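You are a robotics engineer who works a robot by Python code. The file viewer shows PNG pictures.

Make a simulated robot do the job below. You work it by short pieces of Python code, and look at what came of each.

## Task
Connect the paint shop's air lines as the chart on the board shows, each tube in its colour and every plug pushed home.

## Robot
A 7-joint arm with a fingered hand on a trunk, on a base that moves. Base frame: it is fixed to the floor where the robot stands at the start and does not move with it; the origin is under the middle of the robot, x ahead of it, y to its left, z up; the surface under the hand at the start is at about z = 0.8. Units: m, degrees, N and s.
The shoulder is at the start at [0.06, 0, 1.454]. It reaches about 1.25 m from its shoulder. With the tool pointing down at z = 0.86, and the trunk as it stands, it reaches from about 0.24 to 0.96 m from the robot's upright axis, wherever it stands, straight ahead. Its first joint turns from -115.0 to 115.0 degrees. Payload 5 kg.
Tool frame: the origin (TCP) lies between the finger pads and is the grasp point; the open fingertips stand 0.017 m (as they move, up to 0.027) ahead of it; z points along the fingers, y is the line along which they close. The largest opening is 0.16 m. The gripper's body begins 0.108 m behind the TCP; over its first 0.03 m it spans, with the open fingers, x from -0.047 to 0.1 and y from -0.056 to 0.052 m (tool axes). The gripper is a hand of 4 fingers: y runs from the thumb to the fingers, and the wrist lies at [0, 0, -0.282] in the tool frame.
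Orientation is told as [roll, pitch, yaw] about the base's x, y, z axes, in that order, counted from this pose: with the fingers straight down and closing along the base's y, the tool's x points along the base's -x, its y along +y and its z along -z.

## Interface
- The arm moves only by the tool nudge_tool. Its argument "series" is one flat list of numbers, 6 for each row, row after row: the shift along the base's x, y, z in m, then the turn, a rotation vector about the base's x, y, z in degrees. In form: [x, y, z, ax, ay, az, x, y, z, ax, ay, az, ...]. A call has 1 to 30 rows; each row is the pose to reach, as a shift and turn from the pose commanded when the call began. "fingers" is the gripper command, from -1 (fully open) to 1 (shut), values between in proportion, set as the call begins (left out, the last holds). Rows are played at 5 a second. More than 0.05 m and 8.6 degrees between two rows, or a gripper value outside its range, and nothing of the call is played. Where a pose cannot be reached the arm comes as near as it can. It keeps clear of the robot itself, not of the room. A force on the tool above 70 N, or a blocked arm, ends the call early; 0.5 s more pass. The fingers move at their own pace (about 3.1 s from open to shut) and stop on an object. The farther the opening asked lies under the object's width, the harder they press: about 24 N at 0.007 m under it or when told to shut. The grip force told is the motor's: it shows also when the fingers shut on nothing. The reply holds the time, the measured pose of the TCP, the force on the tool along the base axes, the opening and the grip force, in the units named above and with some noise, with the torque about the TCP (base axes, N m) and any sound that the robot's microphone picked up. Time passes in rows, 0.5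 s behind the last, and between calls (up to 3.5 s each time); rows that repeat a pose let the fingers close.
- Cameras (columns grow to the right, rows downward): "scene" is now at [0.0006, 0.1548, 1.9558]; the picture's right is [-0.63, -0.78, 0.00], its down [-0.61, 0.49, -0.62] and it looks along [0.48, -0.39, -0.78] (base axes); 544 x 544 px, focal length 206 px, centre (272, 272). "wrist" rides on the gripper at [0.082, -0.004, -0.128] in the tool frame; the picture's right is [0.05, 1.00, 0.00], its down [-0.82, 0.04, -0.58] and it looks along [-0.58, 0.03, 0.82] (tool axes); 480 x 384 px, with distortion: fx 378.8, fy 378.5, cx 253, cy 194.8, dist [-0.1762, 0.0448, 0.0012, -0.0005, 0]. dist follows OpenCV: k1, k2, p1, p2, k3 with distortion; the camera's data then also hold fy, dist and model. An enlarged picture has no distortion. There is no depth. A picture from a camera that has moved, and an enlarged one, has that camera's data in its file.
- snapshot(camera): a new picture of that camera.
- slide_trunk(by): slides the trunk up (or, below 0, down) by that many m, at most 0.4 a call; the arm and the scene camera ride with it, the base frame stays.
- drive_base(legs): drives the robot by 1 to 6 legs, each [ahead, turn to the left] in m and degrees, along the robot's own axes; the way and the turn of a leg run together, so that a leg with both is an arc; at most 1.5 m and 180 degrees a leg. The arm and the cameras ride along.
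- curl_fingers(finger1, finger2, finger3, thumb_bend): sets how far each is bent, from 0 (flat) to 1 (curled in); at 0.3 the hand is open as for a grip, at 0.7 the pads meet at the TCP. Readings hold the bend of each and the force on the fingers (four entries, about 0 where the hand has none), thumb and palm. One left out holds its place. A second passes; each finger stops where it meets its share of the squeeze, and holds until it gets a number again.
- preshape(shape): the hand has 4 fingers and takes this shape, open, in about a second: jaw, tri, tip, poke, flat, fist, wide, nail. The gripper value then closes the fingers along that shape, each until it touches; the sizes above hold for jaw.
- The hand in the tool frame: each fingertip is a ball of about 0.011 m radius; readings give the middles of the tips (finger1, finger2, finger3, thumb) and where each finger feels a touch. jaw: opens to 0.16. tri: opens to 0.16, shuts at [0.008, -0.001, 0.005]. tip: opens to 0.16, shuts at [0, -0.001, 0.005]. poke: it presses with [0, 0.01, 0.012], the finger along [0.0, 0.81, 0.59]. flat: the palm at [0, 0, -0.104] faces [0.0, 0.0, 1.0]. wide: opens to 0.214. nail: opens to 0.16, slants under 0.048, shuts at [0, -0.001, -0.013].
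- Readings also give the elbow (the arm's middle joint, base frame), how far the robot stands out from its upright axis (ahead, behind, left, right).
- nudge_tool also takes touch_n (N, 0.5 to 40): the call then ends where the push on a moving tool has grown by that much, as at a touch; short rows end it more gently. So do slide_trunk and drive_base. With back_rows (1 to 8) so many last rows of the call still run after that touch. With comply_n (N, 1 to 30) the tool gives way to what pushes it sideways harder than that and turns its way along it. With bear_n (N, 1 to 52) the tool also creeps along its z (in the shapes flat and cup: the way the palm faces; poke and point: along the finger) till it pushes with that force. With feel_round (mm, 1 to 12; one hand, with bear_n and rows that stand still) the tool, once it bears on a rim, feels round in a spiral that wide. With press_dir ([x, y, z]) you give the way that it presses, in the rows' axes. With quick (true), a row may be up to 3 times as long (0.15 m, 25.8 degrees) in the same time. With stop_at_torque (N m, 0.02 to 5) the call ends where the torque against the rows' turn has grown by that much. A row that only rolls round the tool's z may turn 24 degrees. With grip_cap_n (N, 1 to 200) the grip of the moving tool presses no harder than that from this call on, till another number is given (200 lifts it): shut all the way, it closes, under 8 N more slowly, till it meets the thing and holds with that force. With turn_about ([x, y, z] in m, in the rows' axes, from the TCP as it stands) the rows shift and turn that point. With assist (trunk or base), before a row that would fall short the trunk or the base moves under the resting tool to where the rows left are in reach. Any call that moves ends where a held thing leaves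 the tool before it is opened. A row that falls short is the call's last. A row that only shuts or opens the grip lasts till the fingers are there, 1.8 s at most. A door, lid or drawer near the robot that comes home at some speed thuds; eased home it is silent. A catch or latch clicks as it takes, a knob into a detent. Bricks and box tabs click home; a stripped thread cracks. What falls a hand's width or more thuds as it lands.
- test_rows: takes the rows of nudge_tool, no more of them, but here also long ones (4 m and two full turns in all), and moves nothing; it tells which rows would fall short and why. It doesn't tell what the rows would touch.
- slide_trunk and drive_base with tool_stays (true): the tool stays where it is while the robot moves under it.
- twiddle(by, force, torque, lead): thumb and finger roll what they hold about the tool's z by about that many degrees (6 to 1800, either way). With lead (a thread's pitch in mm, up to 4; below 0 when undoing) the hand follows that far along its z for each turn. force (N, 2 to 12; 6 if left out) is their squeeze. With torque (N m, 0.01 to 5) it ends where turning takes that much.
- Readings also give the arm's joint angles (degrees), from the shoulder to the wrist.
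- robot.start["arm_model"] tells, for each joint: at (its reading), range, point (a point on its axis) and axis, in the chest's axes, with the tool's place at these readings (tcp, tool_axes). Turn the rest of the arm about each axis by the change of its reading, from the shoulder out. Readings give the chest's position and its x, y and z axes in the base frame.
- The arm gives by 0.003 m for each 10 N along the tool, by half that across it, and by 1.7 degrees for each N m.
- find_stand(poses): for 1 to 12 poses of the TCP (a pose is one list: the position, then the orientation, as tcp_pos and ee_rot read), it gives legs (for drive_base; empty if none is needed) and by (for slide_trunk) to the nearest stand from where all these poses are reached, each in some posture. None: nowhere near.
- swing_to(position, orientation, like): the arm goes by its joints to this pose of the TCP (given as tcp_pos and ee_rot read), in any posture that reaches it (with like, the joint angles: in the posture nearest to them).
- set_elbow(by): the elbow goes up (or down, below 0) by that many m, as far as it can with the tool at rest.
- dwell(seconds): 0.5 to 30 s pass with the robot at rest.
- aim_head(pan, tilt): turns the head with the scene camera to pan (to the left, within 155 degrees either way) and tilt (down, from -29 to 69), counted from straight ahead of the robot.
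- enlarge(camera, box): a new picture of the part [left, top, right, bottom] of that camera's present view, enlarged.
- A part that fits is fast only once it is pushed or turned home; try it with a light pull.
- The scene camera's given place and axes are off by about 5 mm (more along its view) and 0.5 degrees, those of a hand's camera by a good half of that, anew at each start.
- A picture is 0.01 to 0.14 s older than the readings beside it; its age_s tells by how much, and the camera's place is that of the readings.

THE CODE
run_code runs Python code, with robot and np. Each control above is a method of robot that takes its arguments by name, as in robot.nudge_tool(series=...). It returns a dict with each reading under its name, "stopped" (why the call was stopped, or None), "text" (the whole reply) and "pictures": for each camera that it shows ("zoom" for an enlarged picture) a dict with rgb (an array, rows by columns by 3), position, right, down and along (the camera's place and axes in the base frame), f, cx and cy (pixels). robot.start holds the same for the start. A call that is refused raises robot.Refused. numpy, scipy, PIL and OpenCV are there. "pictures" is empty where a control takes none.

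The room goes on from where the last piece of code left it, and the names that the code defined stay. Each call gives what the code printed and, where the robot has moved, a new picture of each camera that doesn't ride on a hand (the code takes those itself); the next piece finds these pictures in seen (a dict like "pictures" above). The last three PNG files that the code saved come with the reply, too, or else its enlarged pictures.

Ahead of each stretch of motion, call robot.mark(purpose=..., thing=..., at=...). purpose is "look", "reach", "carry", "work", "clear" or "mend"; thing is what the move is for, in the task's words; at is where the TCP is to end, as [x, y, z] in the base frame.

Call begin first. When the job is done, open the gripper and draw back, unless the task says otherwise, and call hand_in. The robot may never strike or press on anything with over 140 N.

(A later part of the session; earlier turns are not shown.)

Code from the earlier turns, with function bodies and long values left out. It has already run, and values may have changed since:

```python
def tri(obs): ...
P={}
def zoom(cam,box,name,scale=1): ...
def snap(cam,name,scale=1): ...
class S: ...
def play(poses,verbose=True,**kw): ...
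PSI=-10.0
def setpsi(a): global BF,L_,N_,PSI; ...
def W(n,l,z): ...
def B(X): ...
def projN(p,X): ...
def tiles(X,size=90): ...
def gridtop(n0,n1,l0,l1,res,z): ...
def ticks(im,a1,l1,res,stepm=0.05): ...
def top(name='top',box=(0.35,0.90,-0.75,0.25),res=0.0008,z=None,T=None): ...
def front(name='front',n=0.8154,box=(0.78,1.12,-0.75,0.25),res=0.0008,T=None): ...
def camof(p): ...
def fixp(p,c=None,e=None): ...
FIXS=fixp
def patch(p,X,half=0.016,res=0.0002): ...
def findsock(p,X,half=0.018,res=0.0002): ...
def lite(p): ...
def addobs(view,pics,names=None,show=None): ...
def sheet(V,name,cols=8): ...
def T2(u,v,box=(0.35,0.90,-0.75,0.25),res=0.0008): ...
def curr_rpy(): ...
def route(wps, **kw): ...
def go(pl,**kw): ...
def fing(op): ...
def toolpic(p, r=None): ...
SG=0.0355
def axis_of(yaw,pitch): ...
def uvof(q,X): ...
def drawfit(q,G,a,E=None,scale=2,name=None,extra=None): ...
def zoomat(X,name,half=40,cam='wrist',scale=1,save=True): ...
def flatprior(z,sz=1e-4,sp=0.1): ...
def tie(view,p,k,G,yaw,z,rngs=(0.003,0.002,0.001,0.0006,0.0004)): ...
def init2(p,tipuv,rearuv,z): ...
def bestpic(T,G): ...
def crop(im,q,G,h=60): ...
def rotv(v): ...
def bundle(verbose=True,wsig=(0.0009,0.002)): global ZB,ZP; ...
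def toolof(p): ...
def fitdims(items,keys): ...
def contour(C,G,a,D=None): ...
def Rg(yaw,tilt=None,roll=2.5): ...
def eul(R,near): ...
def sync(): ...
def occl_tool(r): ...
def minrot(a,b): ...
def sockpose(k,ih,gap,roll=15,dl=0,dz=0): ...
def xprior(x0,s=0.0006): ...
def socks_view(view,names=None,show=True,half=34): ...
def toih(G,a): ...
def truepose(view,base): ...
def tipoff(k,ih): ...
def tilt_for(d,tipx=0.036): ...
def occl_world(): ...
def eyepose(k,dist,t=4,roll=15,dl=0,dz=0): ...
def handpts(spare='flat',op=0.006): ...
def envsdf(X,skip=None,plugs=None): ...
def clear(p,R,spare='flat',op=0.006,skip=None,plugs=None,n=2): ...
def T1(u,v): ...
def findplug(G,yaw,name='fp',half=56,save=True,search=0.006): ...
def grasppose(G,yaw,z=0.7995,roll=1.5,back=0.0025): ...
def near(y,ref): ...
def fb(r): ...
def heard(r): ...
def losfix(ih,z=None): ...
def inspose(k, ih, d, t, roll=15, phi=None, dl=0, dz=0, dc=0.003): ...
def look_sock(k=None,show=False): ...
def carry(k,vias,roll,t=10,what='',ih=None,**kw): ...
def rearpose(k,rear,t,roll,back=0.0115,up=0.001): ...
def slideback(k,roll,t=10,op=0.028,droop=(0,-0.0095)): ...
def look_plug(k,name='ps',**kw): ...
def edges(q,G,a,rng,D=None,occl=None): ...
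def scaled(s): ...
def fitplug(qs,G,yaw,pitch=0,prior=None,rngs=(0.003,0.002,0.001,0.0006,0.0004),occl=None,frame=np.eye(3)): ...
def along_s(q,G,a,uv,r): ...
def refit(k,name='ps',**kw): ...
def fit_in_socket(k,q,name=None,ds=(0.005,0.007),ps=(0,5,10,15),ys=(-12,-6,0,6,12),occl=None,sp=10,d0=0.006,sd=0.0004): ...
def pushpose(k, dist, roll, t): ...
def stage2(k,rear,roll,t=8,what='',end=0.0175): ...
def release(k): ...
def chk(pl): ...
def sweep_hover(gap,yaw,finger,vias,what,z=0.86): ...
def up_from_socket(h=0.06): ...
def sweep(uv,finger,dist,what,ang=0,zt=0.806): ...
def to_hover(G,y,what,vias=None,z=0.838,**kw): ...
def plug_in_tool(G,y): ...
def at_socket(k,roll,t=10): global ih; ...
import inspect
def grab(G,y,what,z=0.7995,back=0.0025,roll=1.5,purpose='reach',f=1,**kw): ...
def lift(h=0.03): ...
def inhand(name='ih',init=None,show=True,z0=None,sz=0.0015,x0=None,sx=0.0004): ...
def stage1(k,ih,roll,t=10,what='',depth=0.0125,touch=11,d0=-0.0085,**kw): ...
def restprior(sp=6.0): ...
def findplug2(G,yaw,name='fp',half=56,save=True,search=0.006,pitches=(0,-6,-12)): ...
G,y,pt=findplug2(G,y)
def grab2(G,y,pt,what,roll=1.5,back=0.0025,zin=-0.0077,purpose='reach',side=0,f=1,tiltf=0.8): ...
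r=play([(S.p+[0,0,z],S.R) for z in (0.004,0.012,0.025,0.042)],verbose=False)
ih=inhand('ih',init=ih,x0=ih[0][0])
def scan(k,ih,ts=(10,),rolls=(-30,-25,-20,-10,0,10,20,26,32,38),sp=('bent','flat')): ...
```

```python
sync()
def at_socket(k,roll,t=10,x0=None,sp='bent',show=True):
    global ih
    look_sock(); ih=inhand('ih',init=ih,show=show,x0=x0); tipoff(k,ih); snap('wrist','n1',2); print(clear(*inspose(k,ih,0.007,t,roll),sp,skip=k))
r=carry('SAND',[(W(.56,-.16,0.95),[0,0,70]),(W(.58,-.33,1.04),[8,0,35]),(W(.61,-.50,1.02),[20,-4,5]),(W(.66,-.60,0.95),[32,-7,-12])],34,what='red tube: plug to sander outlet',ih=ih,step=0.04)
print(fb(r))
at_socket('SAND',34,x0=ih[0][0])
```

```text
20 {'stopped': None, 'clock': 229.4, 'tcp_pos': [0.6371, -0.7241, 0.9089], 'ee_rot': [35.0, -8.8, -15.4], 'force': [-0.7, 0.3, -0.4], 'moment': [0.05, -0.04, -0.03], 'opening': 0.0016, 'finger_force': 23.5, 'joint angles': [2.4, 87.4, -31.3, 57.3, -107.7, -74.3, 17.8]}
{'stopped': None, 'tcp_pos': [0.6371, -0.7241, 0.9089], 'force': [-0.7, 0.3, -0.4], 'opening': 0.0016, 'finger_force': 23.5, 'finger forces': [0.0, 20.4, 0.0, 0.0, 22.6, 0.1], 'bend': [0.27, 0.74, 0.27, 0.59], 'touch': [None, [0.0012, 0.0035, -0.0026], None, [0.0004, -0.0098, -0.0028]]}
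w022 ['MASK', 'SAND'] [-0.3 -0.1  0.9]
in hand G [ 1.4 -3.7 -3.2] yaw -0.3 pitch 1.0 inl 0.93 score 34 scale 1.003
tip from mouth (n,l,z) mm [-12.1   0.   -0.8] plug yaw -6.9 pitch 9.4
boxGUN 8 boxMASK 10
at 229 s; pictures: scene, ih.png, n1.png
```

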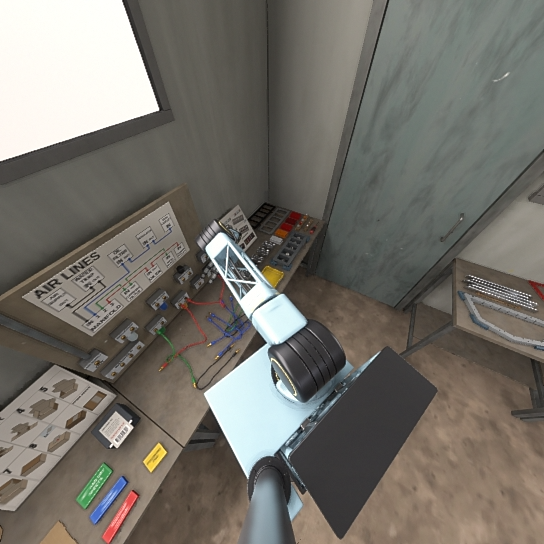

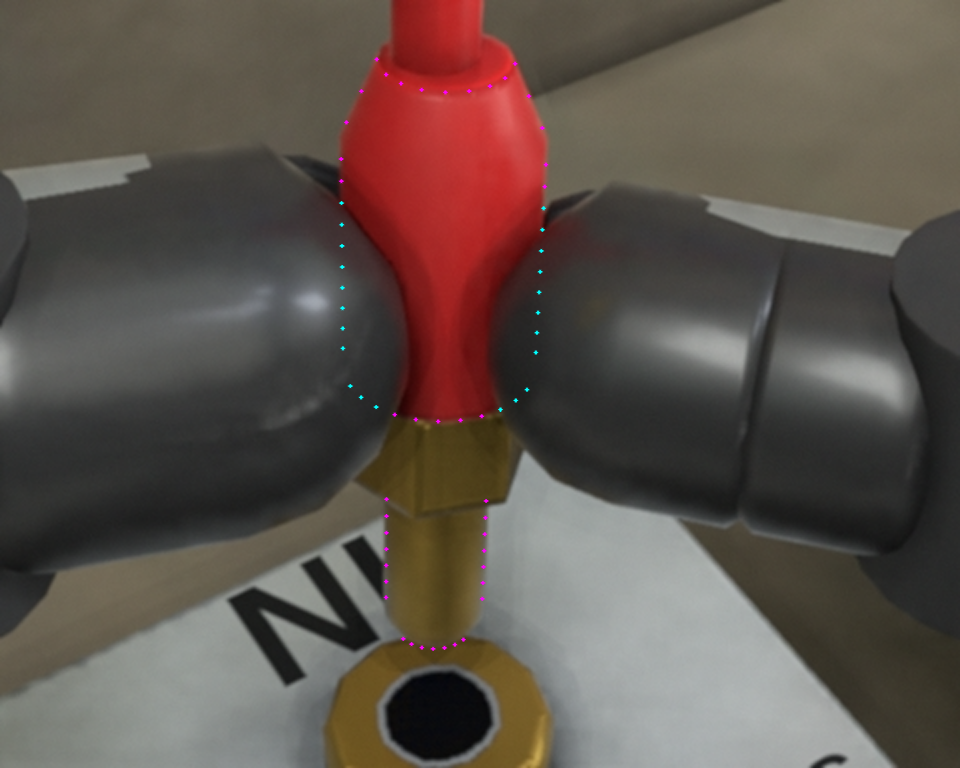

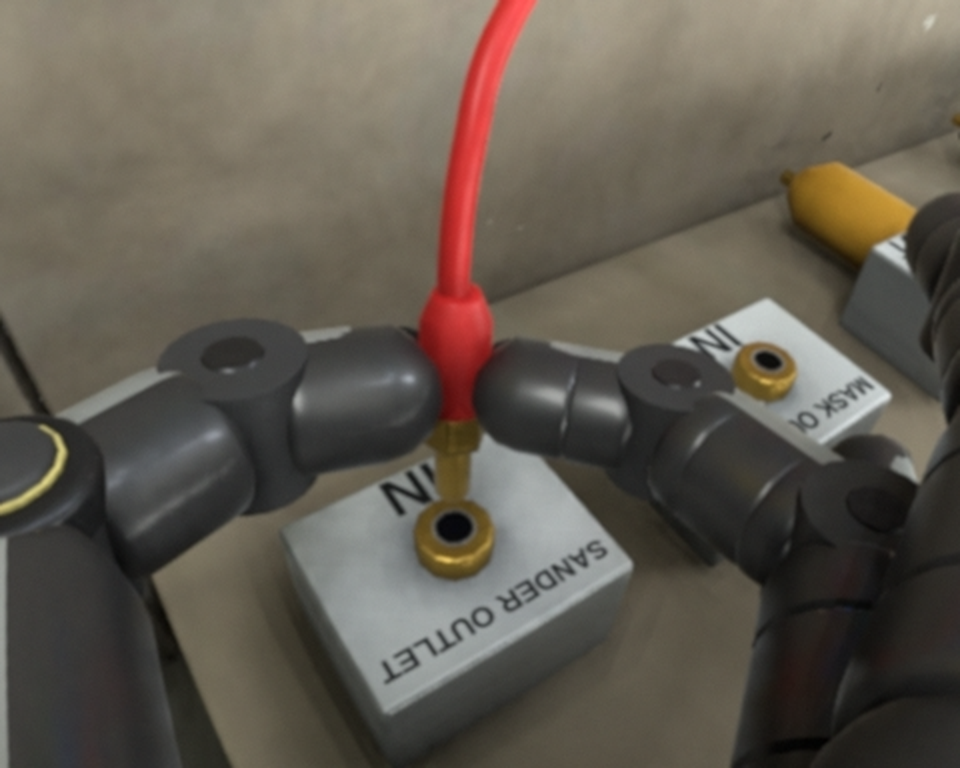

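```python
k='SAND'
r=stage1(k,ih,34,what='red tube: plug into sander outlet')
f,rear=look_plug(k,'ps0',sd=0.003,ds=(0.001,0.003,0.005,0.007))
```

```text
{'stopped': "stopped in row 11: the force on the tool changed by as much as was asked; the commanded pose now lies on the row's line, as far along as the tool got", 'tcp_pos': [0.6551, -0.728, 0.9103], 'force': [-2.2, 2.0, 1.3], 'opening': 0.0019, 'finger_force': 23.7, 'finger forces': [0.0, 22.2, 0.0, 0.0, 23.9, 0.1], 'bend': [0.27, 0.74, 0.27, 0.59], 'touch': [None, [0.001, 0.0027, -0.002], None, [0.0016, -0.0092, -0.0028]]}
w023 ['MASK'] [ 0.4 -0.1  0.5]
SAND depth 5.4 mm yaw -6.1 pitch 9.2 inl 0.80 score 12
rear in tool [16.8 -3.5 -3.2] rel sock [-44.    4.5  -7.3]
at 232 s; pictures: scene, ps0.png
```

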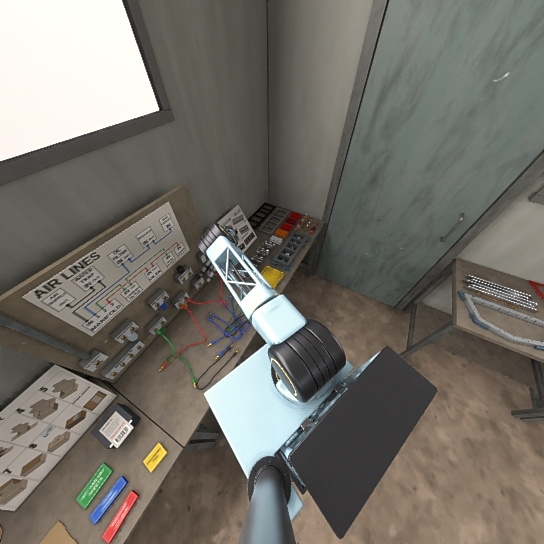

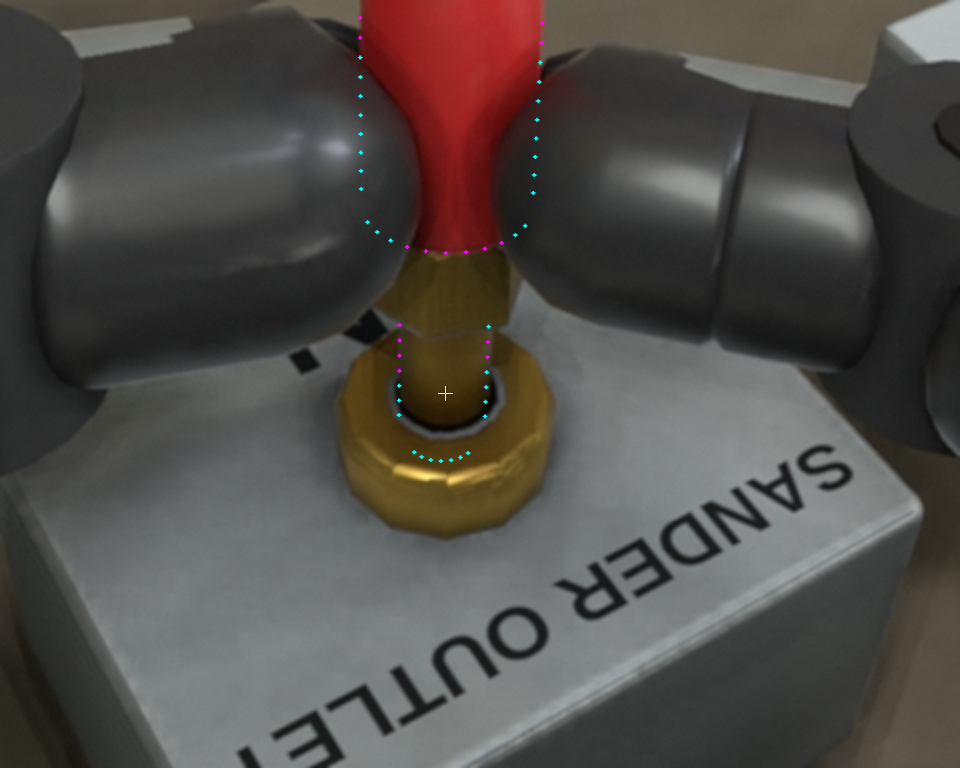

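```python
r=slideback(k,34,droop=(0.0045,-0.0075))
f,rear=look_plug(k)
```

```text
{'stopped': None, 'tcp_pos': [0.6307, -0.717, 0.8973], 'force': [0.2, -0.5, -0.1], 'opening': 0.0276, 'finger_force': 0.1, 'finger forces': [0.0, 0.1, 0.1, 0.0, 0.0, 0.0], 'bend': [0.02, 0.68, 0.02, 0.53], 'touch': None}
['heard: thud']
w024 ['SAND'] [0.1 0.1 0.2]
SAND depth 6.1 mm yaw -8.8 pitch 3.9 inl 0.64 score 9
rear in tool [-13.    2.1 -14. ] rel sock [-43.5   6.8  -3. ]
at 235 s; pictures: scene, ps.png
```

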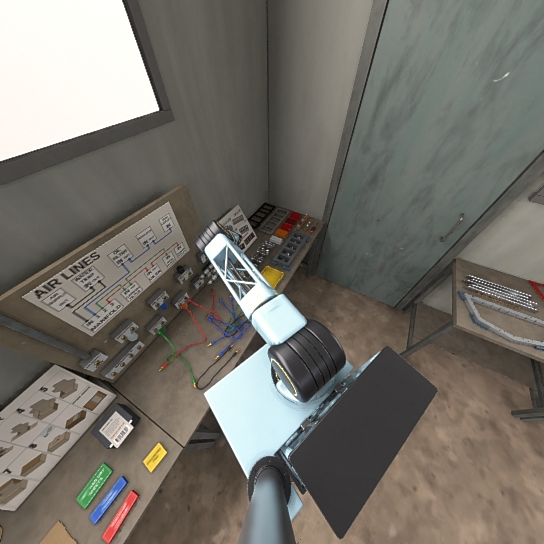

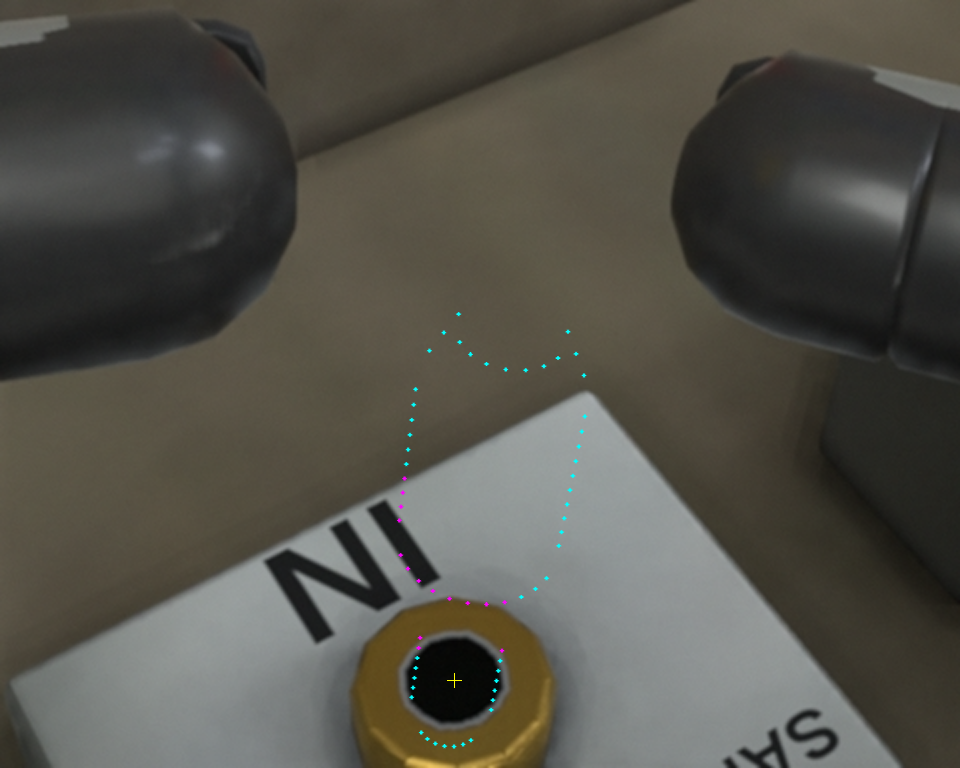

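```python
snap('wrist','n1',2)
top('top1',box=(0.35,0.90,-0.85,0.15))
snap('scene','s0',2)
```

```text
at 238 s; pictures: n1.png, top1.png, s0.png
```

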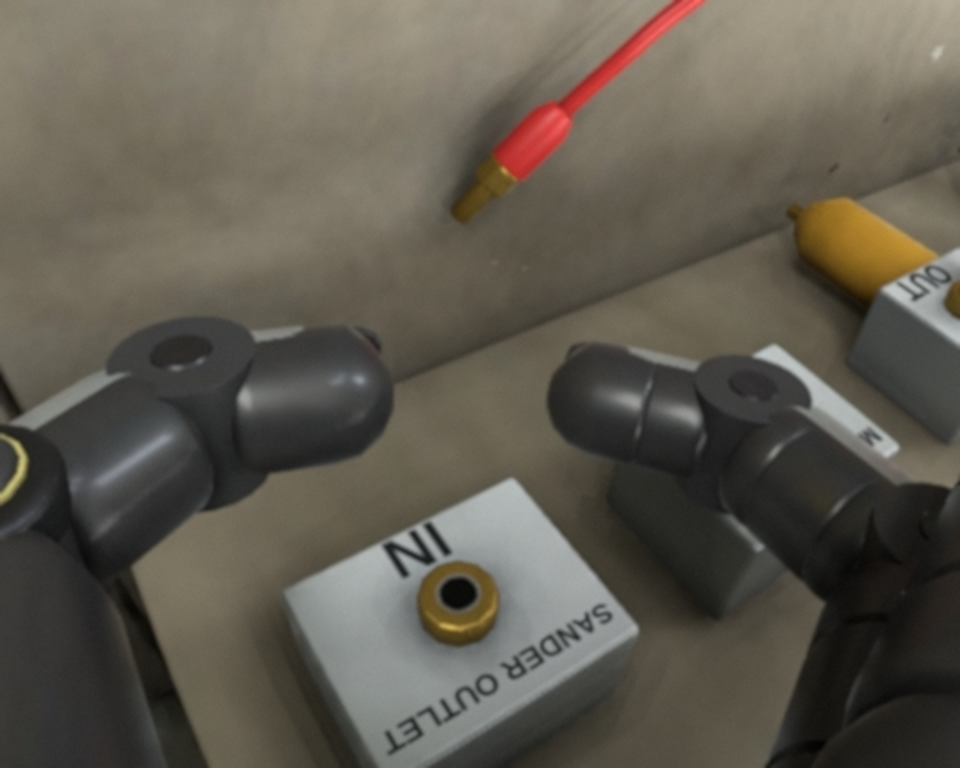

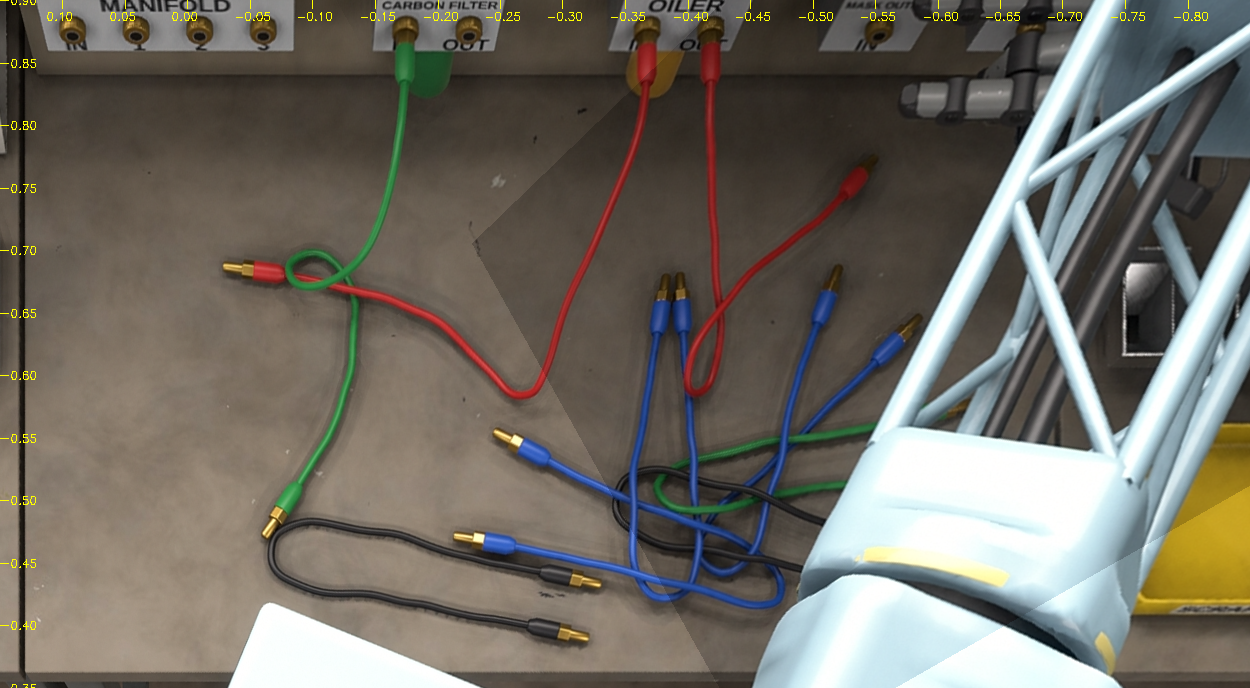

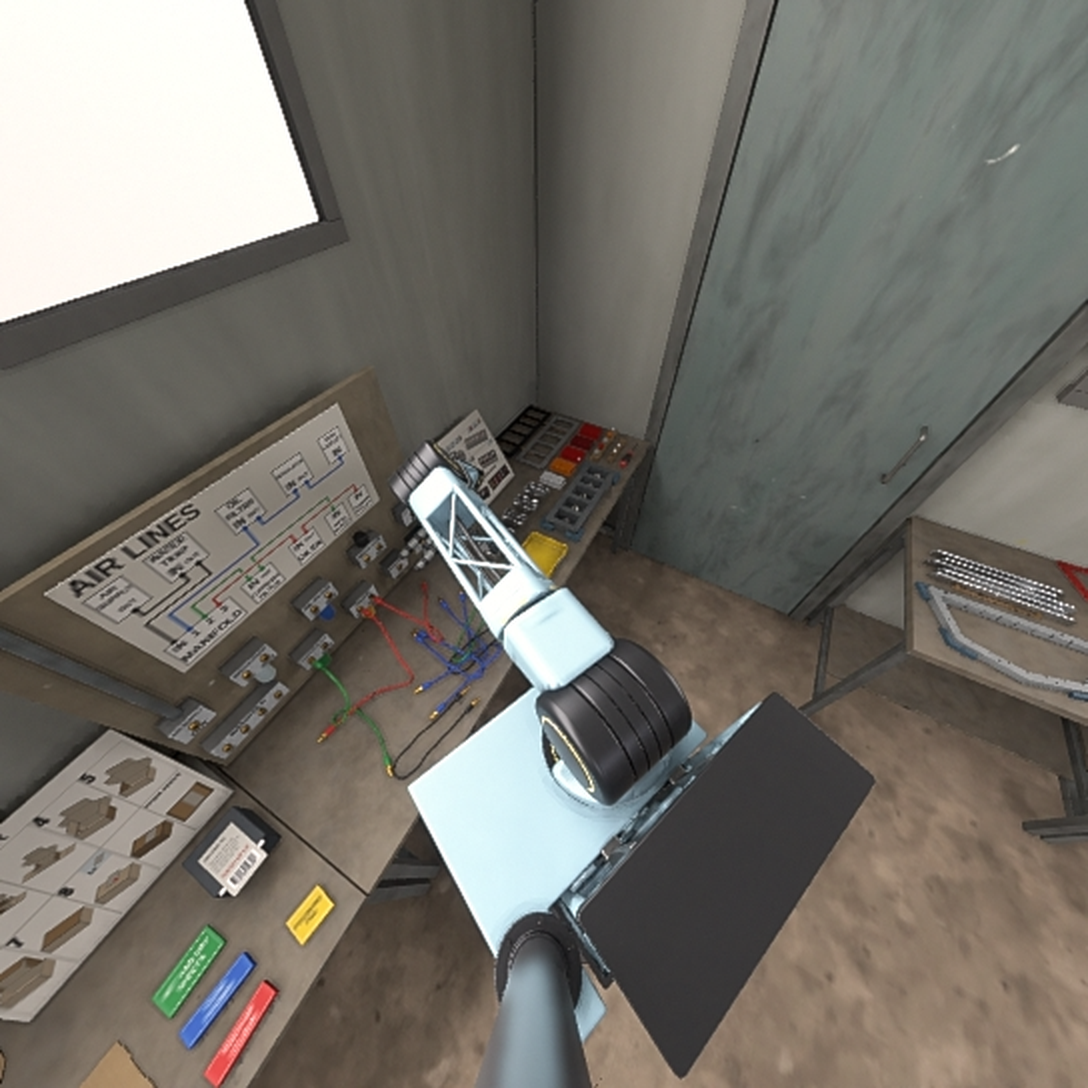

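```python
base=sync()
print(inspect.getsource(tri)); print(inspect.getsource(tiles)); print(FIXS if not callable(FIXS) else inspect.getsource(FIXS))
pw=zoom('wrist',[200,20,320,130],'n2',2)
ps=zoomat(W(0.75,-0.525,0.815),'n3',14,cam='scene',scale=2)
```

```text
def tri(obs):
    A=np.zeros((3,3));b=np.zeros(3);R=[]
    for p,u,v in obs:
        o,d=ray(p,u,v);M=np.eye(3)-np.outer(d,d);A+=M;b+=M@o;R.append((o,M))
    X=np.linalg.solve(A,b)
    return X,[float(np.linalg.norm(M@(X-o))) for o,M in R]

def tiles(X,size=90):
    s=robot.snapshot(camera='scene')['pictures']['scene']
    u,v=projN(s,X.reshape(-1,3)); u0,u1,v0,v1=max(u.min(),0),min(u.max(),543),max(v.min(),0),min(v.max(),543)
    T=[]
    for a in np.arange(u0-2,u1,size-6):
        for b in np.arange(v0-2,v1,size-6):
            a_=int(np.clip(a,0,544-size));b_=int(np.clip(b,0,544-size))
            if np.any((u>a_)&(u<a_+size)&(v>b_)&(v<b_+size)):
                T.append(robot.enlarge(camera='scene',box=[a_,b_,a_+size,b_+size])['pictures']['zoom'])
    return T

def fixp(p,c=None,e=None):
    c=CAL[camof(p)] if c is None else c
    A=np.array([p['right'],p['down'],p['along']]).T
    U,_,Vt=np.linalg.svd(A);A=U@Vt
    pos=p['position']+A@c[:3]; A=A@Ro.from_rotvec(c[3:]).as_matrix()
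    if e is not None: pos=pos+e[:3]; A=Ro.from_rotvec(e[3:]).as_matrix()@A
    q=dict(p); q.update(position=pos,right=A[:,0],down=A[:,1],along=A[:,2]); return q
at 238 s; pictures: n2.png, n3.png
```

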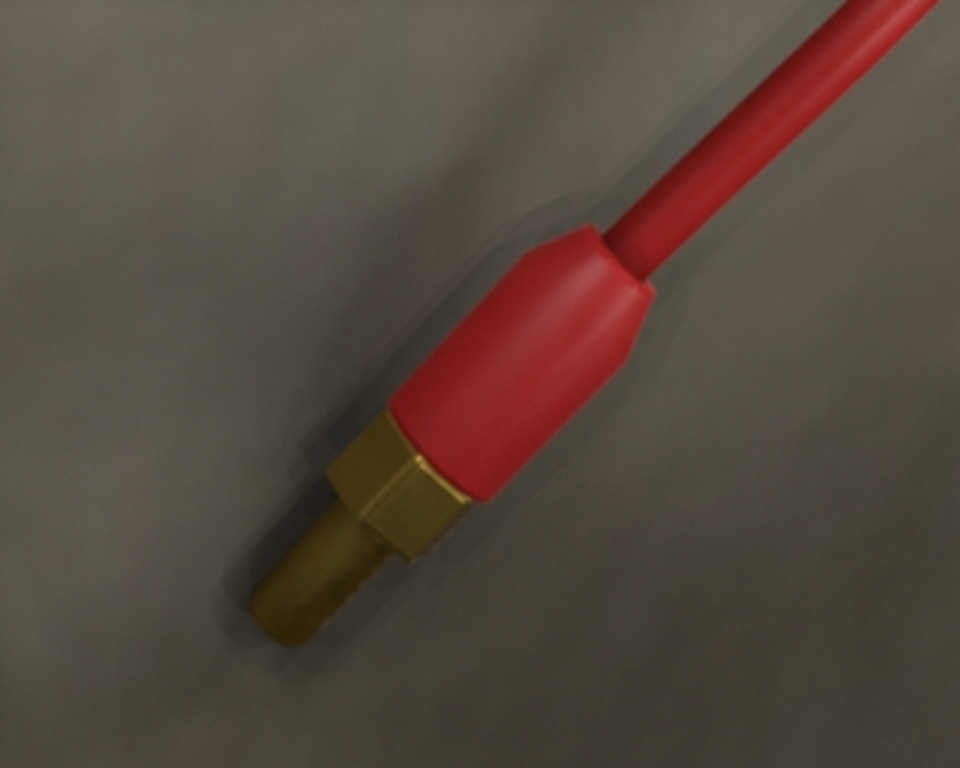

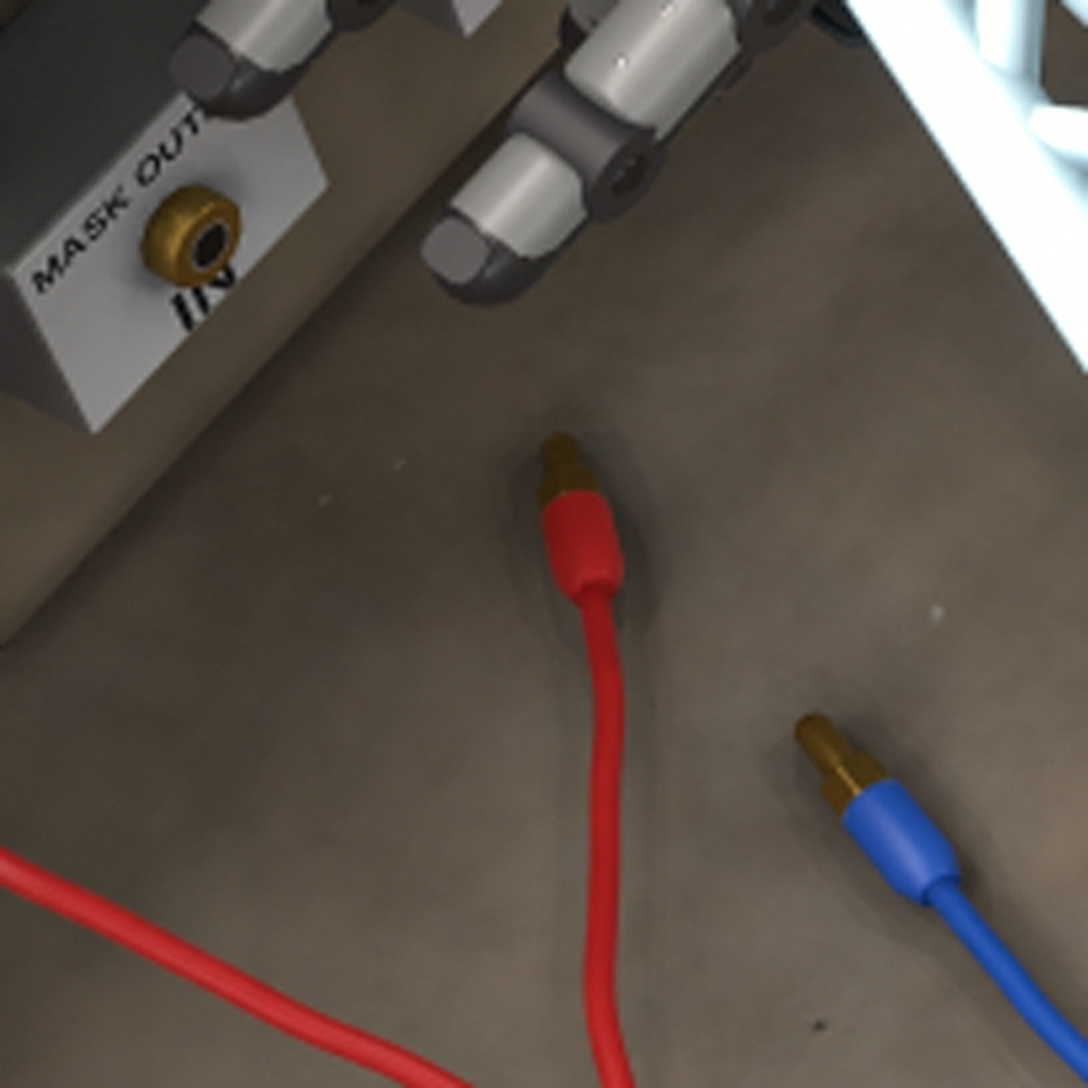

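```python
qw,qs=fixp(P['n2']),fixp(P['n3'])
tip,e1=tri([(qw,272/2,630/2),(qs,558/2,442/2)]); rr,e2=tri([(qw,622/2,258/2),(qs,595/2,590/2)])
d=tip-rr; print(B(tip),B(rr),e1,e2,np.linalg.norm(d)); d/=np.linalg.norm(d)
y=np.degrees(np.arctan2(d[1],d[0])); pt=np.degrees(np.arcsin(d[2])); G=tip-d*SG
f=fitplug([qw,qs],G,y,pt,prior=restprior(30),rngs=(0.002,0.0012,0.0008,0.0005)); G,y,pt=f[:3]
print(B(G),y-PSI,pt,f[3]); drawfit(qw,G,axis_of(y,pt),f[4][0],2,'fp')
for dy in(0,10,20,30):
  for tilt in(-20,-10,0,10,20):
    out=[]
    for roll in(-15,-8,0,8,15,25,35):
        R=Rg(y+dy,tilt,roll); p=G-R@np.array([-0.004,-0.0018,-0.0077]); out.append('%d:%s'%(roll,clear(p,R,'flat',0.025,n=1)))
    print(dy,tilt,' | '.join(out))
```

```text
[ 0.7766 -0.5514  0.8026] [ 0.7385 -0.5214  0.8158] [0.000106940176843221, 0.00010694017684303452] [4.3380785179943756e-05, 4.33807851798177e-05] 0.050278281166774616
[ 0.75   -0.5299  0.8114] -38.66150939965907 -15.4153458608778 0.9767441860465116
0 -20 -15:bench -37 | -8:bench -22 | 0:board -14 | 8:board -12 | 15:board -9 | 25:bench -16 | 35:bench -24
0 -10 -15:bench -31 | -8:board -16 | 0:board -16 | 8:board -14 | 15:board -12 | 25:bench -15 | 35:bench -23
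0 0 -15:boxREG -48 | -8:boxREG -27 | 0:board -17 | 8:board -16 | 15:board -14 | 25:boxMASK -15 | 35:bench -22
0 10 -15:boxREG -58 | -8:boxREG -33 | 0:boxGUN -25 | 8:board -17 | 15:board -15 | 25:boxMASK -14 | 35:bench -22
0 20 -15:board -81 | -8:board -61 | 0:boxGUN -60 | 8:boxGUN -54 | 15:bossGUN -40 | 25:boxMASK -15 | 35:bench -22
10 -20 -15:bench -37 | -8:bench -22 | 0:bench -4 | 8:bench -1 | 15:bench -7 | 25:bench -16 | 35:bench -24
10 -10 -15:bench -31 | -8:bench -16 | 0:boxMASK -0 | 8:boxMASK -2 | 15:bench -6 | 25:bench -15 | 35:bench -23
10 0 -15:boxREG -37 | -8:boxREG -21 | 0:bossMASK -15 | 8:boxMASK -7 | 15:boxMASK -9 | 25:bench -14 | 35:bench -22
10 10 -15:boxREG -66 | -8:boxREG -43 | 0:boxMASK -23 | 8:boxGUN -26 | 15:bossGUN -18 | 25:bench -14 | 35:bench -22
10 20 -15:board -79 | -8:board -65 | 0:board -47 | 8:boxGUN -68 | 15:boxGUN -53 | 25:boxGUN -29 | 35:bench -22
20 -20 -15:bench -37 | -8:bench -22 | 0:bench -4 | 8:bench -1 | 15:bench -7 | 25:bench -16 | 35:bench -24
20 -10 -15:bench -31 | -8:bench -16 | 0:bench 2 | 8:bench 0 | 15:bench -6 | 25:bench -15 | 35:bench -23
20 0 -15:bossREG_OUT -27 | -8:bossREG_OUT -16 | 0:bossMASK -10 | 8:bossMASK -5 | 15:bench -5 | 25:bench -14 | 35:bench -22
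20 10 -15:boxREG -66 | -8:boxREG -53 | 0:boxMASK -20 | 8:boxGUN -34 | 15:bossGUN -30 | 25:bossGUN -14 | 35:bench -22
20 20 -15:board -75 | -8:board -65 | 0:board -53 | 8:boxGUN -67 | 15:boxGUN -70 | 25:boxGUN -51 | 35:bench -22
30 -20 -15:bench -37 | -8:bench -22 | 0:bench -4 | 8:bench -1 | 15:bench -7 | 25:bench -16 | 35:bench -24
30 -10 -15:bench -31 | -8:bench -16 | 0:bench 2 | 8:bench 0 | 15:bench -6 | 25:bench -15 | 35:bench -23
30 0 -15:bench -25 | -8:bossREG_OUT -10 | 0:bossMASK -2 | 8:bossMASK -2 | 15:bench -5 | 25:bench -14 | 35:bench -22
30 10 -15:boxREG -59 | -8:boxREG -54 | 0:boxREG -23 | 8:boxGUN -39 | 15:boxGUN -38 | 25:bossGUN -32 | 35:bench -22
30 20 -15:board -67 | -8:board -62 | 0:board -57 | 8:boxGUN -53 | 15:boxGUN -73 | 25:boxGUN -62 | 35:board -34
at 238 s; pictures: fp.png
```

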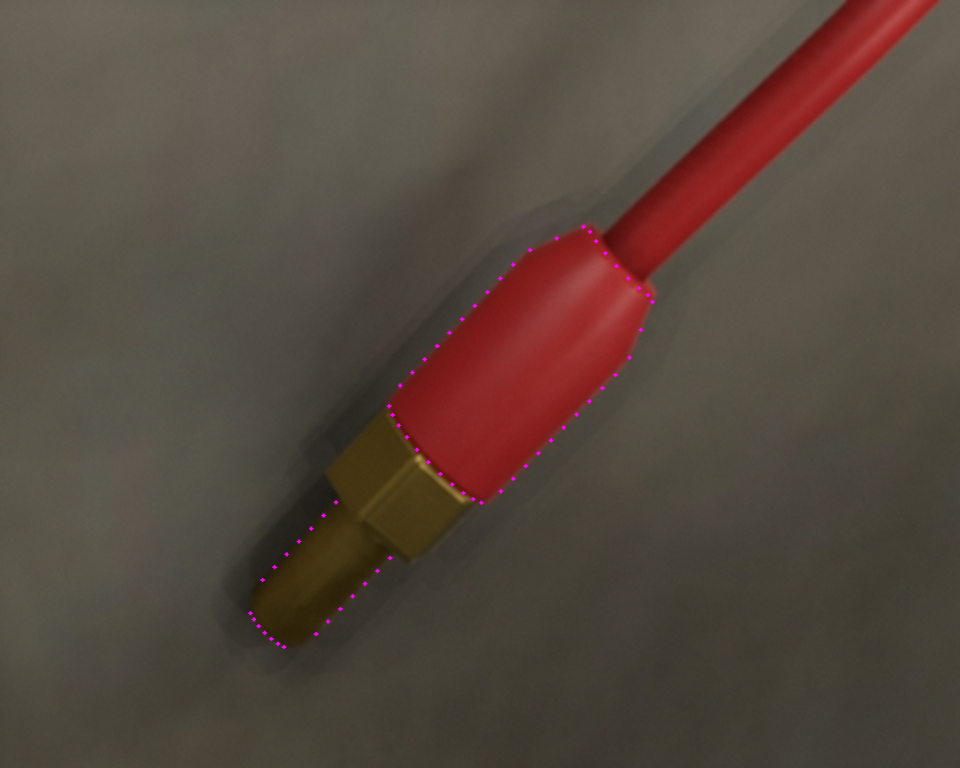

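```python
ihn=(np.array([-0.005,-0.0024,-0.005]),0.0,0.0)
def clr(p,R,spare='flat',op=0.006,skip=None,plugs=None):
    X,rr=handpts(spare,op); o=envsdf(p+X@R.T,skip,plugs); return min((float((v-rr).min()),k) for k,v in o.items())
def table(k,d,plugs=None,ih_=ihn,ts=(0,3,6,9),rolls=range(-70,91,10),sp='bent'):
    print(k,'depth',d,sp)
    for t in ts:
        print(' t',t,' '.join('%d:%.0f'%(ro,clr(*inspose(k,ih_,d,t,ro),sp,skip=k,plugs=plugs)[0]*1000) for ro in rolls))
for k_ in ['SAND','M3','M2','CF_OUT','MASK','M1','M_IN']:
    for sp in('bent','flat'): table(k_,0.017,sp=sp)
```

```text
SAND depth 0.017 bent
 t 0 -70:-14 -60:-15 -50:-24 -40:-15 -30:-14 -20:-14 -10:-14 0:-14 10:-14 20:-14 30:-14 40:-7 50:2 60:6 70:5 80:1 90:-7
 t 3 -70:-13 -60:-12 -50:-11 -40:-5 -30:-8 -20:-17 -10:-16 0:-16 10:-15 20:-17 30:-8 40:-6 50:4 60:7 70:5 80:2 90:-2
 t 6 -70:-12 -60:-8 -50:-5 -40:-4 -30:-5 -20:-11 -10:-11 0:-10 10:-11 20:-11 30:-2 40:-1 50:7 60:8 70:5 80:1 90:-2
 t 9 -70:-6 -60:-4 -50:-3 -40:-2 -30:-4 -20:-7 -10:-9 0:-9 10:-9 20:-9 30:2 40:4 50:9 60:9 70:5 80:1 90:-2
SAND depth 0.017 flat
 t 0 -70:-14 -60:-15 -50:-24 -40:-15 -30:-14 -20:-15 -10:-14 0:-14 10:-14 20:-14 30:-14 40:-7 50:-4 60:-7 70:-7 80:-7 90:-8
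 t 3 -70:-14 -60:-12 -50:-11 -40:-9 -30:-11 -20:-17 -10:-16 0:-16 10:-15 20:-17 30:-8 40:-6 50:-3 60:-6 70:-6 80:-7 90:-8
 t 6 -70:-15 -60:-8 -50:-9 -40:-8 -30:-11 -20:-14 -10:-13 0:-10 10:-11 20:-11 30:-2 40:-1 50:-1 60:-4 70:-6 80:-7 90:-8
 t 9 -70:-16 -60:-7 -50:-5 -40:-7 -30:-10 -20:-12 -10:-13 0:-6 10:-4 20:-4 30:4 40:4 50:0 60:-3 70:-6 80:-7 90:-8
M3 depth 0.017 bent
 t 0 -70:-14 -60:-14 -50:-15 -40:-16 -30:-15 -20:-15 -10:-15 0:-15 10:-14 20:-14 30:-14 40:-14 50:-23 60:-36 70:-25 80:-20 90:-65
 t 3 -70:-15 -60:-13 -50:-14 -40:-14 -30:-15 -20:-17 -10:-16 0:-16 10:-16 20:-16 30:-16 40:-10 50:-10 60:-22 70:-17 80:-17 90:-59
 t 6 -70:-11 -60:-8 -50:-10 -40:-12 -30:-13 -20:-14 -10:-15 0:-15 10:-11 20:-11 30:-9 40:-9 50:-4 60:-13 70:-15 80:-13 90:-55
 t 9 -70:-4 -60:-4 -50:-7 -40:-9 -30:-11 -20:-13 -10:-15 0:-15 10:-11 20:-9 30:-3 40:-4 50:-3 60:-11 70:-12 80:-9 90:-50
M3 depth 0.017 flat
 t 0 -70:-14 -60:-14 -50:-14 -40:-16 -30:-14 -20:-14 -10:-14 0:-14 10:-14 20:-14 30:-14 40:-14 50:-23 60:-36 70:-25 80:-20 90:-65
 t 3 -70:-15 -60:-10 -50:-13 -40:-14 -30:-12 -20:-17 -10:-15 0:-16 10:-16 20:-16 30:-16 40:-10 50:-10 60:-22 70:-17 80:-17 90:-59
 t 6 -70:-15 -60:-8 -50:-10 -40:-10 -30:-12 -20:-11 -10:-10 0:-10 10:-11 20:-11 30:-9 40:-9 50:-4 60:-13 70:-15 80:-13 90:-55
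 t 9 -70:-16 -60:-7 -50:-6 -40:-8 -30:-9 -20:-7 -10:-6 0:-6 10:-4 20:-4 30:-3 40:-4 50:-3 60:-11 70:-12 80:-9 90:-50
M2 depth 0.017 bent
 t 0 -70:-13 -60:-14 -50:-15 -40:-15 -30:-15 -20:-15 -10:-15 0:-15 10:-14 20:-14 30:-14 40:-14 50:-23 60:-36 70:-25 80:-20 90:-20
 t 3 -70:-8 -60:-13 -50:-14 -40:-16 -30:-16 -20:-16 -10:-16 0:-16 10:-15 20:-16 30:-16 40:-10 50:-16 60:-22 70:-12 80:-16 90:-18
 t 6 -70:-3 -60:-8 -50:-10 -40:-12 -30:-13 -20:-14 -10:-15 0:-15 10:-11 20:-9 30:-9 40:-9 50:-8 60:-8 70:-10 80:-16 90:-16
 t 9 -70:-0 -60:-4 -50:-7 -40:-9 -30:-11 -20:-13 -10:-15 0:-15 10:-11 20:-9 30:-3 40:-4 50:-0 60:6 70:-9 80:-16 90:-19
M2 depth 0.017 flat
 t 0 -70:-13 -60:-14 -50:-14 -40:-15 -30:-14 -20:-14 -10:-14 0:-14 10:-14 20:-14 30:-14 40:-14 50:-23 60:-36 70:-25 80:-20 90:-20
 t 3 -70:-14 -60:-10 -50:-13 -40:-16 -30:-16 -20:-16 -10:-10 0:-16 10:-15 20:-16 30:-16 40:-10 50:-16 60:-22 70:-12 80:-16 90:-18
 t 6 -70:-15 -60:-8 -50:-10 -40:-10 -30:-12 -20:-8 -10:-8 0:-10 10:-9 20:-9 30:-9 40:-9 50:-8 60:-8 70:-10 80:-16 90:-16
 t 9 -70:-16 -60:-7 -50:-6 -40:-8 -30:-9 -20:-7 -10:-3 0:-4 10:-2 20:-2 30:-3 40:-4 50:-5 60:-6 70:-9 80:-16 90:-19
CF_OUT depth 0.017 bent
 t 0 -70:-24 -60:-28 -50:-17 -40:-16 -30:-14 -20:-15 -10:-14 0:-14 10:-14 20:-14 30:-14 40:-14 50:-23 60:-34 70:-25 80:-20 90:-37
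 t 3 -70:-13 -60:-15 -50:-6 -40:-7 -30:-13 -20:-16 -10:-11 0:-16 10:-16 20:-16 30:-16 40:-11 50:-15 60:-21 70:-17 80:-16 90:-39
 t 6 -70:-9 -60:-2 -50:-3 -40:-6 -30:-13 -20:-17 -10:-11 0:-10 10:-9 20:-9 30:-9 40:-8 50:-8 60:-7 70:-13 80:-13 90:-36
 t 9 -70:-2 -60:6 -50:3 -40:-5 -30:-12 -20:-16 -10:-11 0:-7 10:-2 20:-2 30:-3 40:-3 50:-0 60:2 70:-16 80:-13 90:-37
CF_OUT depth 0.017 flat
 t 0 -70:-24 -60:-28 -50:-17 -40:-16 -30:-14 -20:-15 -10:-14 0:-14 10:-14 20:-14 30:-14 40:-14 50:-23 60:-34 70:-25 80:-20 90:-37
 t 3 -70:-14 -60:-15 -50:-6 -40:-7 -30:-13 -20:-16 -10:-11 0:-16 10:-16 20:-16 30:-16 40:-11 50:-15 60:-21 70:-17 80:-16 90:-39
 t 6 -70:-15 -60:-5 -50:-3 -40:-6 -30:-13 -20:-17 -10:-11 0:-10 10:-9 20:-9 30:-9 40:-8 50:-8 60:-7 70:-13 80:-13 90:-36
 t 9 -70:-16 -60:-7 -50:3 -40:-5 -30:-12 -20:-16 -10:-11 0:-7 10:-4 20:-2 30:-3 40:-3 50:-1 60:2 70:-16 80:-13 90:-37
MASK depth 0.017 bent
 t 0 -70:-24 -60:-35 -50:-24 -40:-14 -30:-14 -20:-14 -10:-14 0:-14 10:-14 20:-14 30:-14 40:-16 50:-14 60:-13 70:-14 80:-14 90:-14
 t 3 -70:-17 -60:-21 -50:-12 -40:-16 -30:-16 -20:-16 -10:-15 0:-16 10:-9 20:-6 30:-6 40:-7 50:-6 60:-8 70:-13 80:-16 90:-17
 t 6 -70:-12 -60:-7 -50:-7 -40:-8 -30:-11 -20:-9 -10:-9 0:-10 10:-9 20:-5 30:1 40:1 50:0 60:-2 70:-12 80:-12 90:-12
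 t 9 -70:-16 -60:-1 -50:-1 -40:-0 -30:-4 -20:-3 -10:-5 0:-8 10:-8 20:-6 30:5 40:7 50:5 60:0 70:-6 80:-6 90:-6
MASK depth 0.017 flat
 t 0 -70:-24 -60:-35 -50:-24 -40:-14 -30:-14 -20:-14 -10:-15 0:-14 10:-14 20:-14 30:-14 40:-16 50:-14 60:-13 70:-14 80:-14 90:-14
 t 3 -70:-17 -60:-21 -50:-12 -40:-16 -30:-16 -20:-16 -10:-16 0:-16 10:-9 20:-6 30:-6 40:-7 50:-6 60:-8 70:-13 80:-16 90:-17
 t 6 -70:-15 -60:-7 -50:-7 -40:-8 -30:-11 -20:-9 -10:-15 0:-10 10:-9 20:-0 30:1 40:1 50:-6 60:-6 70:-12 80:-12 90:-12
 t 9 -70:-16 -60:-7 -50:-1 -40:-1 -30:-4 -20:-7 -10:-15 0:-9 10:-4 20:5 30:5 40:5 50:-5 60:-6 70:-9 80:-6 90:-6
M1 depth 0.017 bent
 t 0 -70:7 -60:5 -50:-11 -40:-14 -30:-14 -20:-14 -10:-14 0:-14 10:-13 20:-14 30:-14 40:-14 50:-16 60:-22 70:-25 80:-19 90:-37
 t 3 -70:8 -60:5 -50:-7 -40:-8 -30:-16 -20:-16 -10:-15 0:-16 10:-9 20:-14 30:-10 40:-10 50:-16 60:-9 70:-11 80:-10 90:-35
 t 6 -70:7 -60:8 -50:-2 -40:-2 -30:-11 -20:-9 -10:-9 0:-10 10:-9 20:-8 30:-7 40:-7 50:-8 60:-2 70:-2 80:-9 90:-30
 t 9 -70:6 -60:9 -50:4 -40:1 -30:-4 -20:-3 -10:-2 0:-4 10:-4 20:-0 30:0 40:0 50:-0 60:4 70:4 80:-4 90:-29
M1 depth 0.017 flat
 t 0 -70:-13 -60:-2 -50:-11 -40:-14 -30:-14 -20:-14 -10:-14 0:-14 10:-13 20:-14 30:-14 40:-14 50:-16 60:-22 70:-25 80:-19 90:-37
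 t 3 -70:-14 -60:-4 -50:-7 -40:-8 -30:-16 -20:-16 -10:-15 0:-16 10:-9 20:-14 30:-10 40:-10 50:-16 60:-9 70:-11 80:-10 90:-35
 t 6 -70:-15 -60:-5 -50:-2 -40:-2 -30:-11 -20:-9 -10:-9 0:-10 10:-9 20:-8 30:-7 40:-7 50:-8 60:-6 70:-9 80:-9 90:-30
 t 9 -70:-16 -60:-7 -50:4 -40:0 -30:-6 -20:-3 -10:-2 0:-4 10:-4 20:-0 30:0 40:0 50:-4 60:-6 70:-9 80:-6 90:-29
M_IN depth 0.017 bent
 t 0 -70:-8 -60:-8 -50:-9 -40:-12 -30:-13 -20:-13 -10:-14 0:-14 10:-14 20:-14 30:-14 40:-14 50:-23 60:-13 70:-14 80:-20 90:-36
 t 3 -70:-6 -60:-7 -50:-9 -40:-12 -30:-8 -20:-8 -10:-14 0:-16 10:-16 20:-15 30:-9 40:-8 50:-10 60:-8 70:-14 80:-16 90:-33
 t 6 -70:-4 -60:-6 -50:-9 -40:-12 -30:-9 -20:-4 -10:-11 0:-10 10:-9 20:-11 30:-9 40:-2 50:2 60:-2 70:-11 80:-9 90:-31
 t 9 -70:-3 -60:-5 -50:-9 -40:-14 -30:-9 -20:-3 -10:-4 0:-4 10:-4 20:-4 30:-4 40:4 50:6 60:4 70:-4 80:-5 90:-33
M_IN depth 0.017 flat
 t 0 -70:-18 -60:-28 -50:-22 -40:-15 -30:-13 -20:-13 -10:-14 0:-14 10:-14 20:-14 30:-14 40:-14 50:-23 60:-13 70:-14 80:-20 90:-36
 t 3 -70:-16 -60:-27 -50:-21 -40:-14 -30:-8 -20:-8 -10:-14 0:-16 10:-16 20:-15 30:-9 40:-8 50:-10 60:-8 70:-14 80:-16 90:-33
 t 6 -70:-15 -60:-27 -50:-21 -40:-14 -30:-6 -20:-4 -10:-11 0:-10 10:-9 20:-11 30:-9 40:-2 50:0 60:-3 70:-11 80:-9 90:-31
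 t 9 -70:-16 -60:-26 -50:-21 -40:-13 -30:-6 -20:-1 -10:-4 0:-4 10:-4 20:-4 30:-4 40:4 50:2 60:-1 70:-4 80:-6 90:-33
at 238 s; pictures: none, as the robot has not moved
```

```python
res=[]
for dy in range(0,22,2):
  for tilt in range(-20,6,2):
    for roll in(0,2,4,6):
      for side,op in((0,0.025),(0.006,0.035),(0.011,0.045)):
        R=Rg(y+dy,tilt,roll); p=G-R@np.array([-0.0045,-0.0018+side,-0.0095])
        X,rr=handpts('flat',op); o=envsdf(p+X@R.T); bz=float((o.pop('bench')-rr).min())
        c=min((float((v-rr).min()),k_) for k_,v in o.items())
        if c[0]>0.003 and bz>-0.001: res.append((dy+0.35*abs(tilt)+side*600,dy,tilt,roll,side,round(c[0]*1000),c[1],round(bz*1000,1)))
res.sort()
for x in res[:14]: print(x)
print([x for x in res if x[4]==0][:6])
```

```text
(16.2, 12, -12, 2, 0, 4, 'boxMASK', 1.5)
(16.9, 12, -14, 2, 0, 4, 'board', 1.3)
(16.9, 12, -14, 4, 0, 5, 'boxMASK', 0.4)
(16.9, 12, -14, 6, 0, 4, 'boxMASK', -0.5)
(17.5, 14, -10, 0, 0, 4, 'boxMASK', -0.0)
(17.5, 14, -10, 2, 0, 4, 'boxMASK', 1.7)
(17.5, 14, -10, 4, 0, 3, 'boxMASK', 0.8)
(17.5, 14, -10, 6, 0, 3, 'boxMASK', -0.1)
(17.6, 12, -16, 2, 0, 5, 'board', 0.8)
(17.6, 12, -16, 4, 0, 5, 'board', 0.2)
(17.6, 12, -16, 6, 0, 6, 'board', -0.7)
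(17.8, 10, -12, 2, 0.006, 3, 'board', 1.1)
(17.8, 10, -12, 4, 0.006, 4, 'board', -0.2)
(18.2, 14, -12, 2, 0, 6, 'boxMASK', 1.5)
[(16.2, 12, -12, 2, 0, 4, 'boxMASK', 1.5), (16.9, 12, -14, 2, 0, 4, 'board', 1.3), (16.9, 12, -14, 4, 0, 5, 'boxMASK', 0.4), (16.9, 12, -14, 6, 0, 4, 'boxMASK', -0.5), (17.5, 14, -10, 0, 0, 4, 'boxMASK', -0.0), (17.5, 14, -10, 2, 0, 4, 'boxMASK', 1.7)]
at 238 s; pictures: none, as the robot has not moved
```

```python
def pathclear(pl,spare='flat',op=0.025,skip=None,ign=('bench',),show=True):
    out=[]
    for p,R in pl:
        X,rr=handpts(spare,op); o=envsdf(p+X@R.T,skip)
        out.append(min((float((v-rr).min()),k_) for k_,v in o.items() if k_ not in ign))
    if show: print('clear',' '.join('%.0f'%(d*1000) for d,k_ in out),min(out)[1])
    return min(out)[0]
sync()
R=Rg(y+14,-12,2); e=eul(R,y); pg=G-R@np.array([-0.0045,-0.0018,-0.0095])
ph=pg+[0,0,0.026]-N_*0.012
pl=route([(W(0.70,-0.575,0.885),eul(Rg(PSI-8,-12,20),0)),(pg+[0,0,0.05]-N_*0.04,e),(ph,e)],step=0.025,astep=7,blend=0.015)
c=pathclear(pl)
if c>0.003 and chk(pl):
    robot.mark(purpose='mend',thing='red tube: reach for the fallen plug',at=[float(x) for x in pg])
    r=go(pl,fingers=fing(0.026),verbose=False); print(fb(r)); heard(r); sync(); snap('wrist','n1',2)
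```

```text
clear 42 46 49 45 36 27 15 17 12 boxMASK
{'stopped': None, 'tcp_pos': [0.6395, -0.6396, 0.829], 'force': [-1.3, -0.4, -0.2], 'opening': 0.0266, 'finger_force': 0.0, 'finger forces': [0.0, 0.0, 0.0, 0.1, 0.0, 0.0], 'bend': [0.01, 0.69, 0.02, 0.54], 'touch': None}
at 241 s; pictures: scene, n1.png
```

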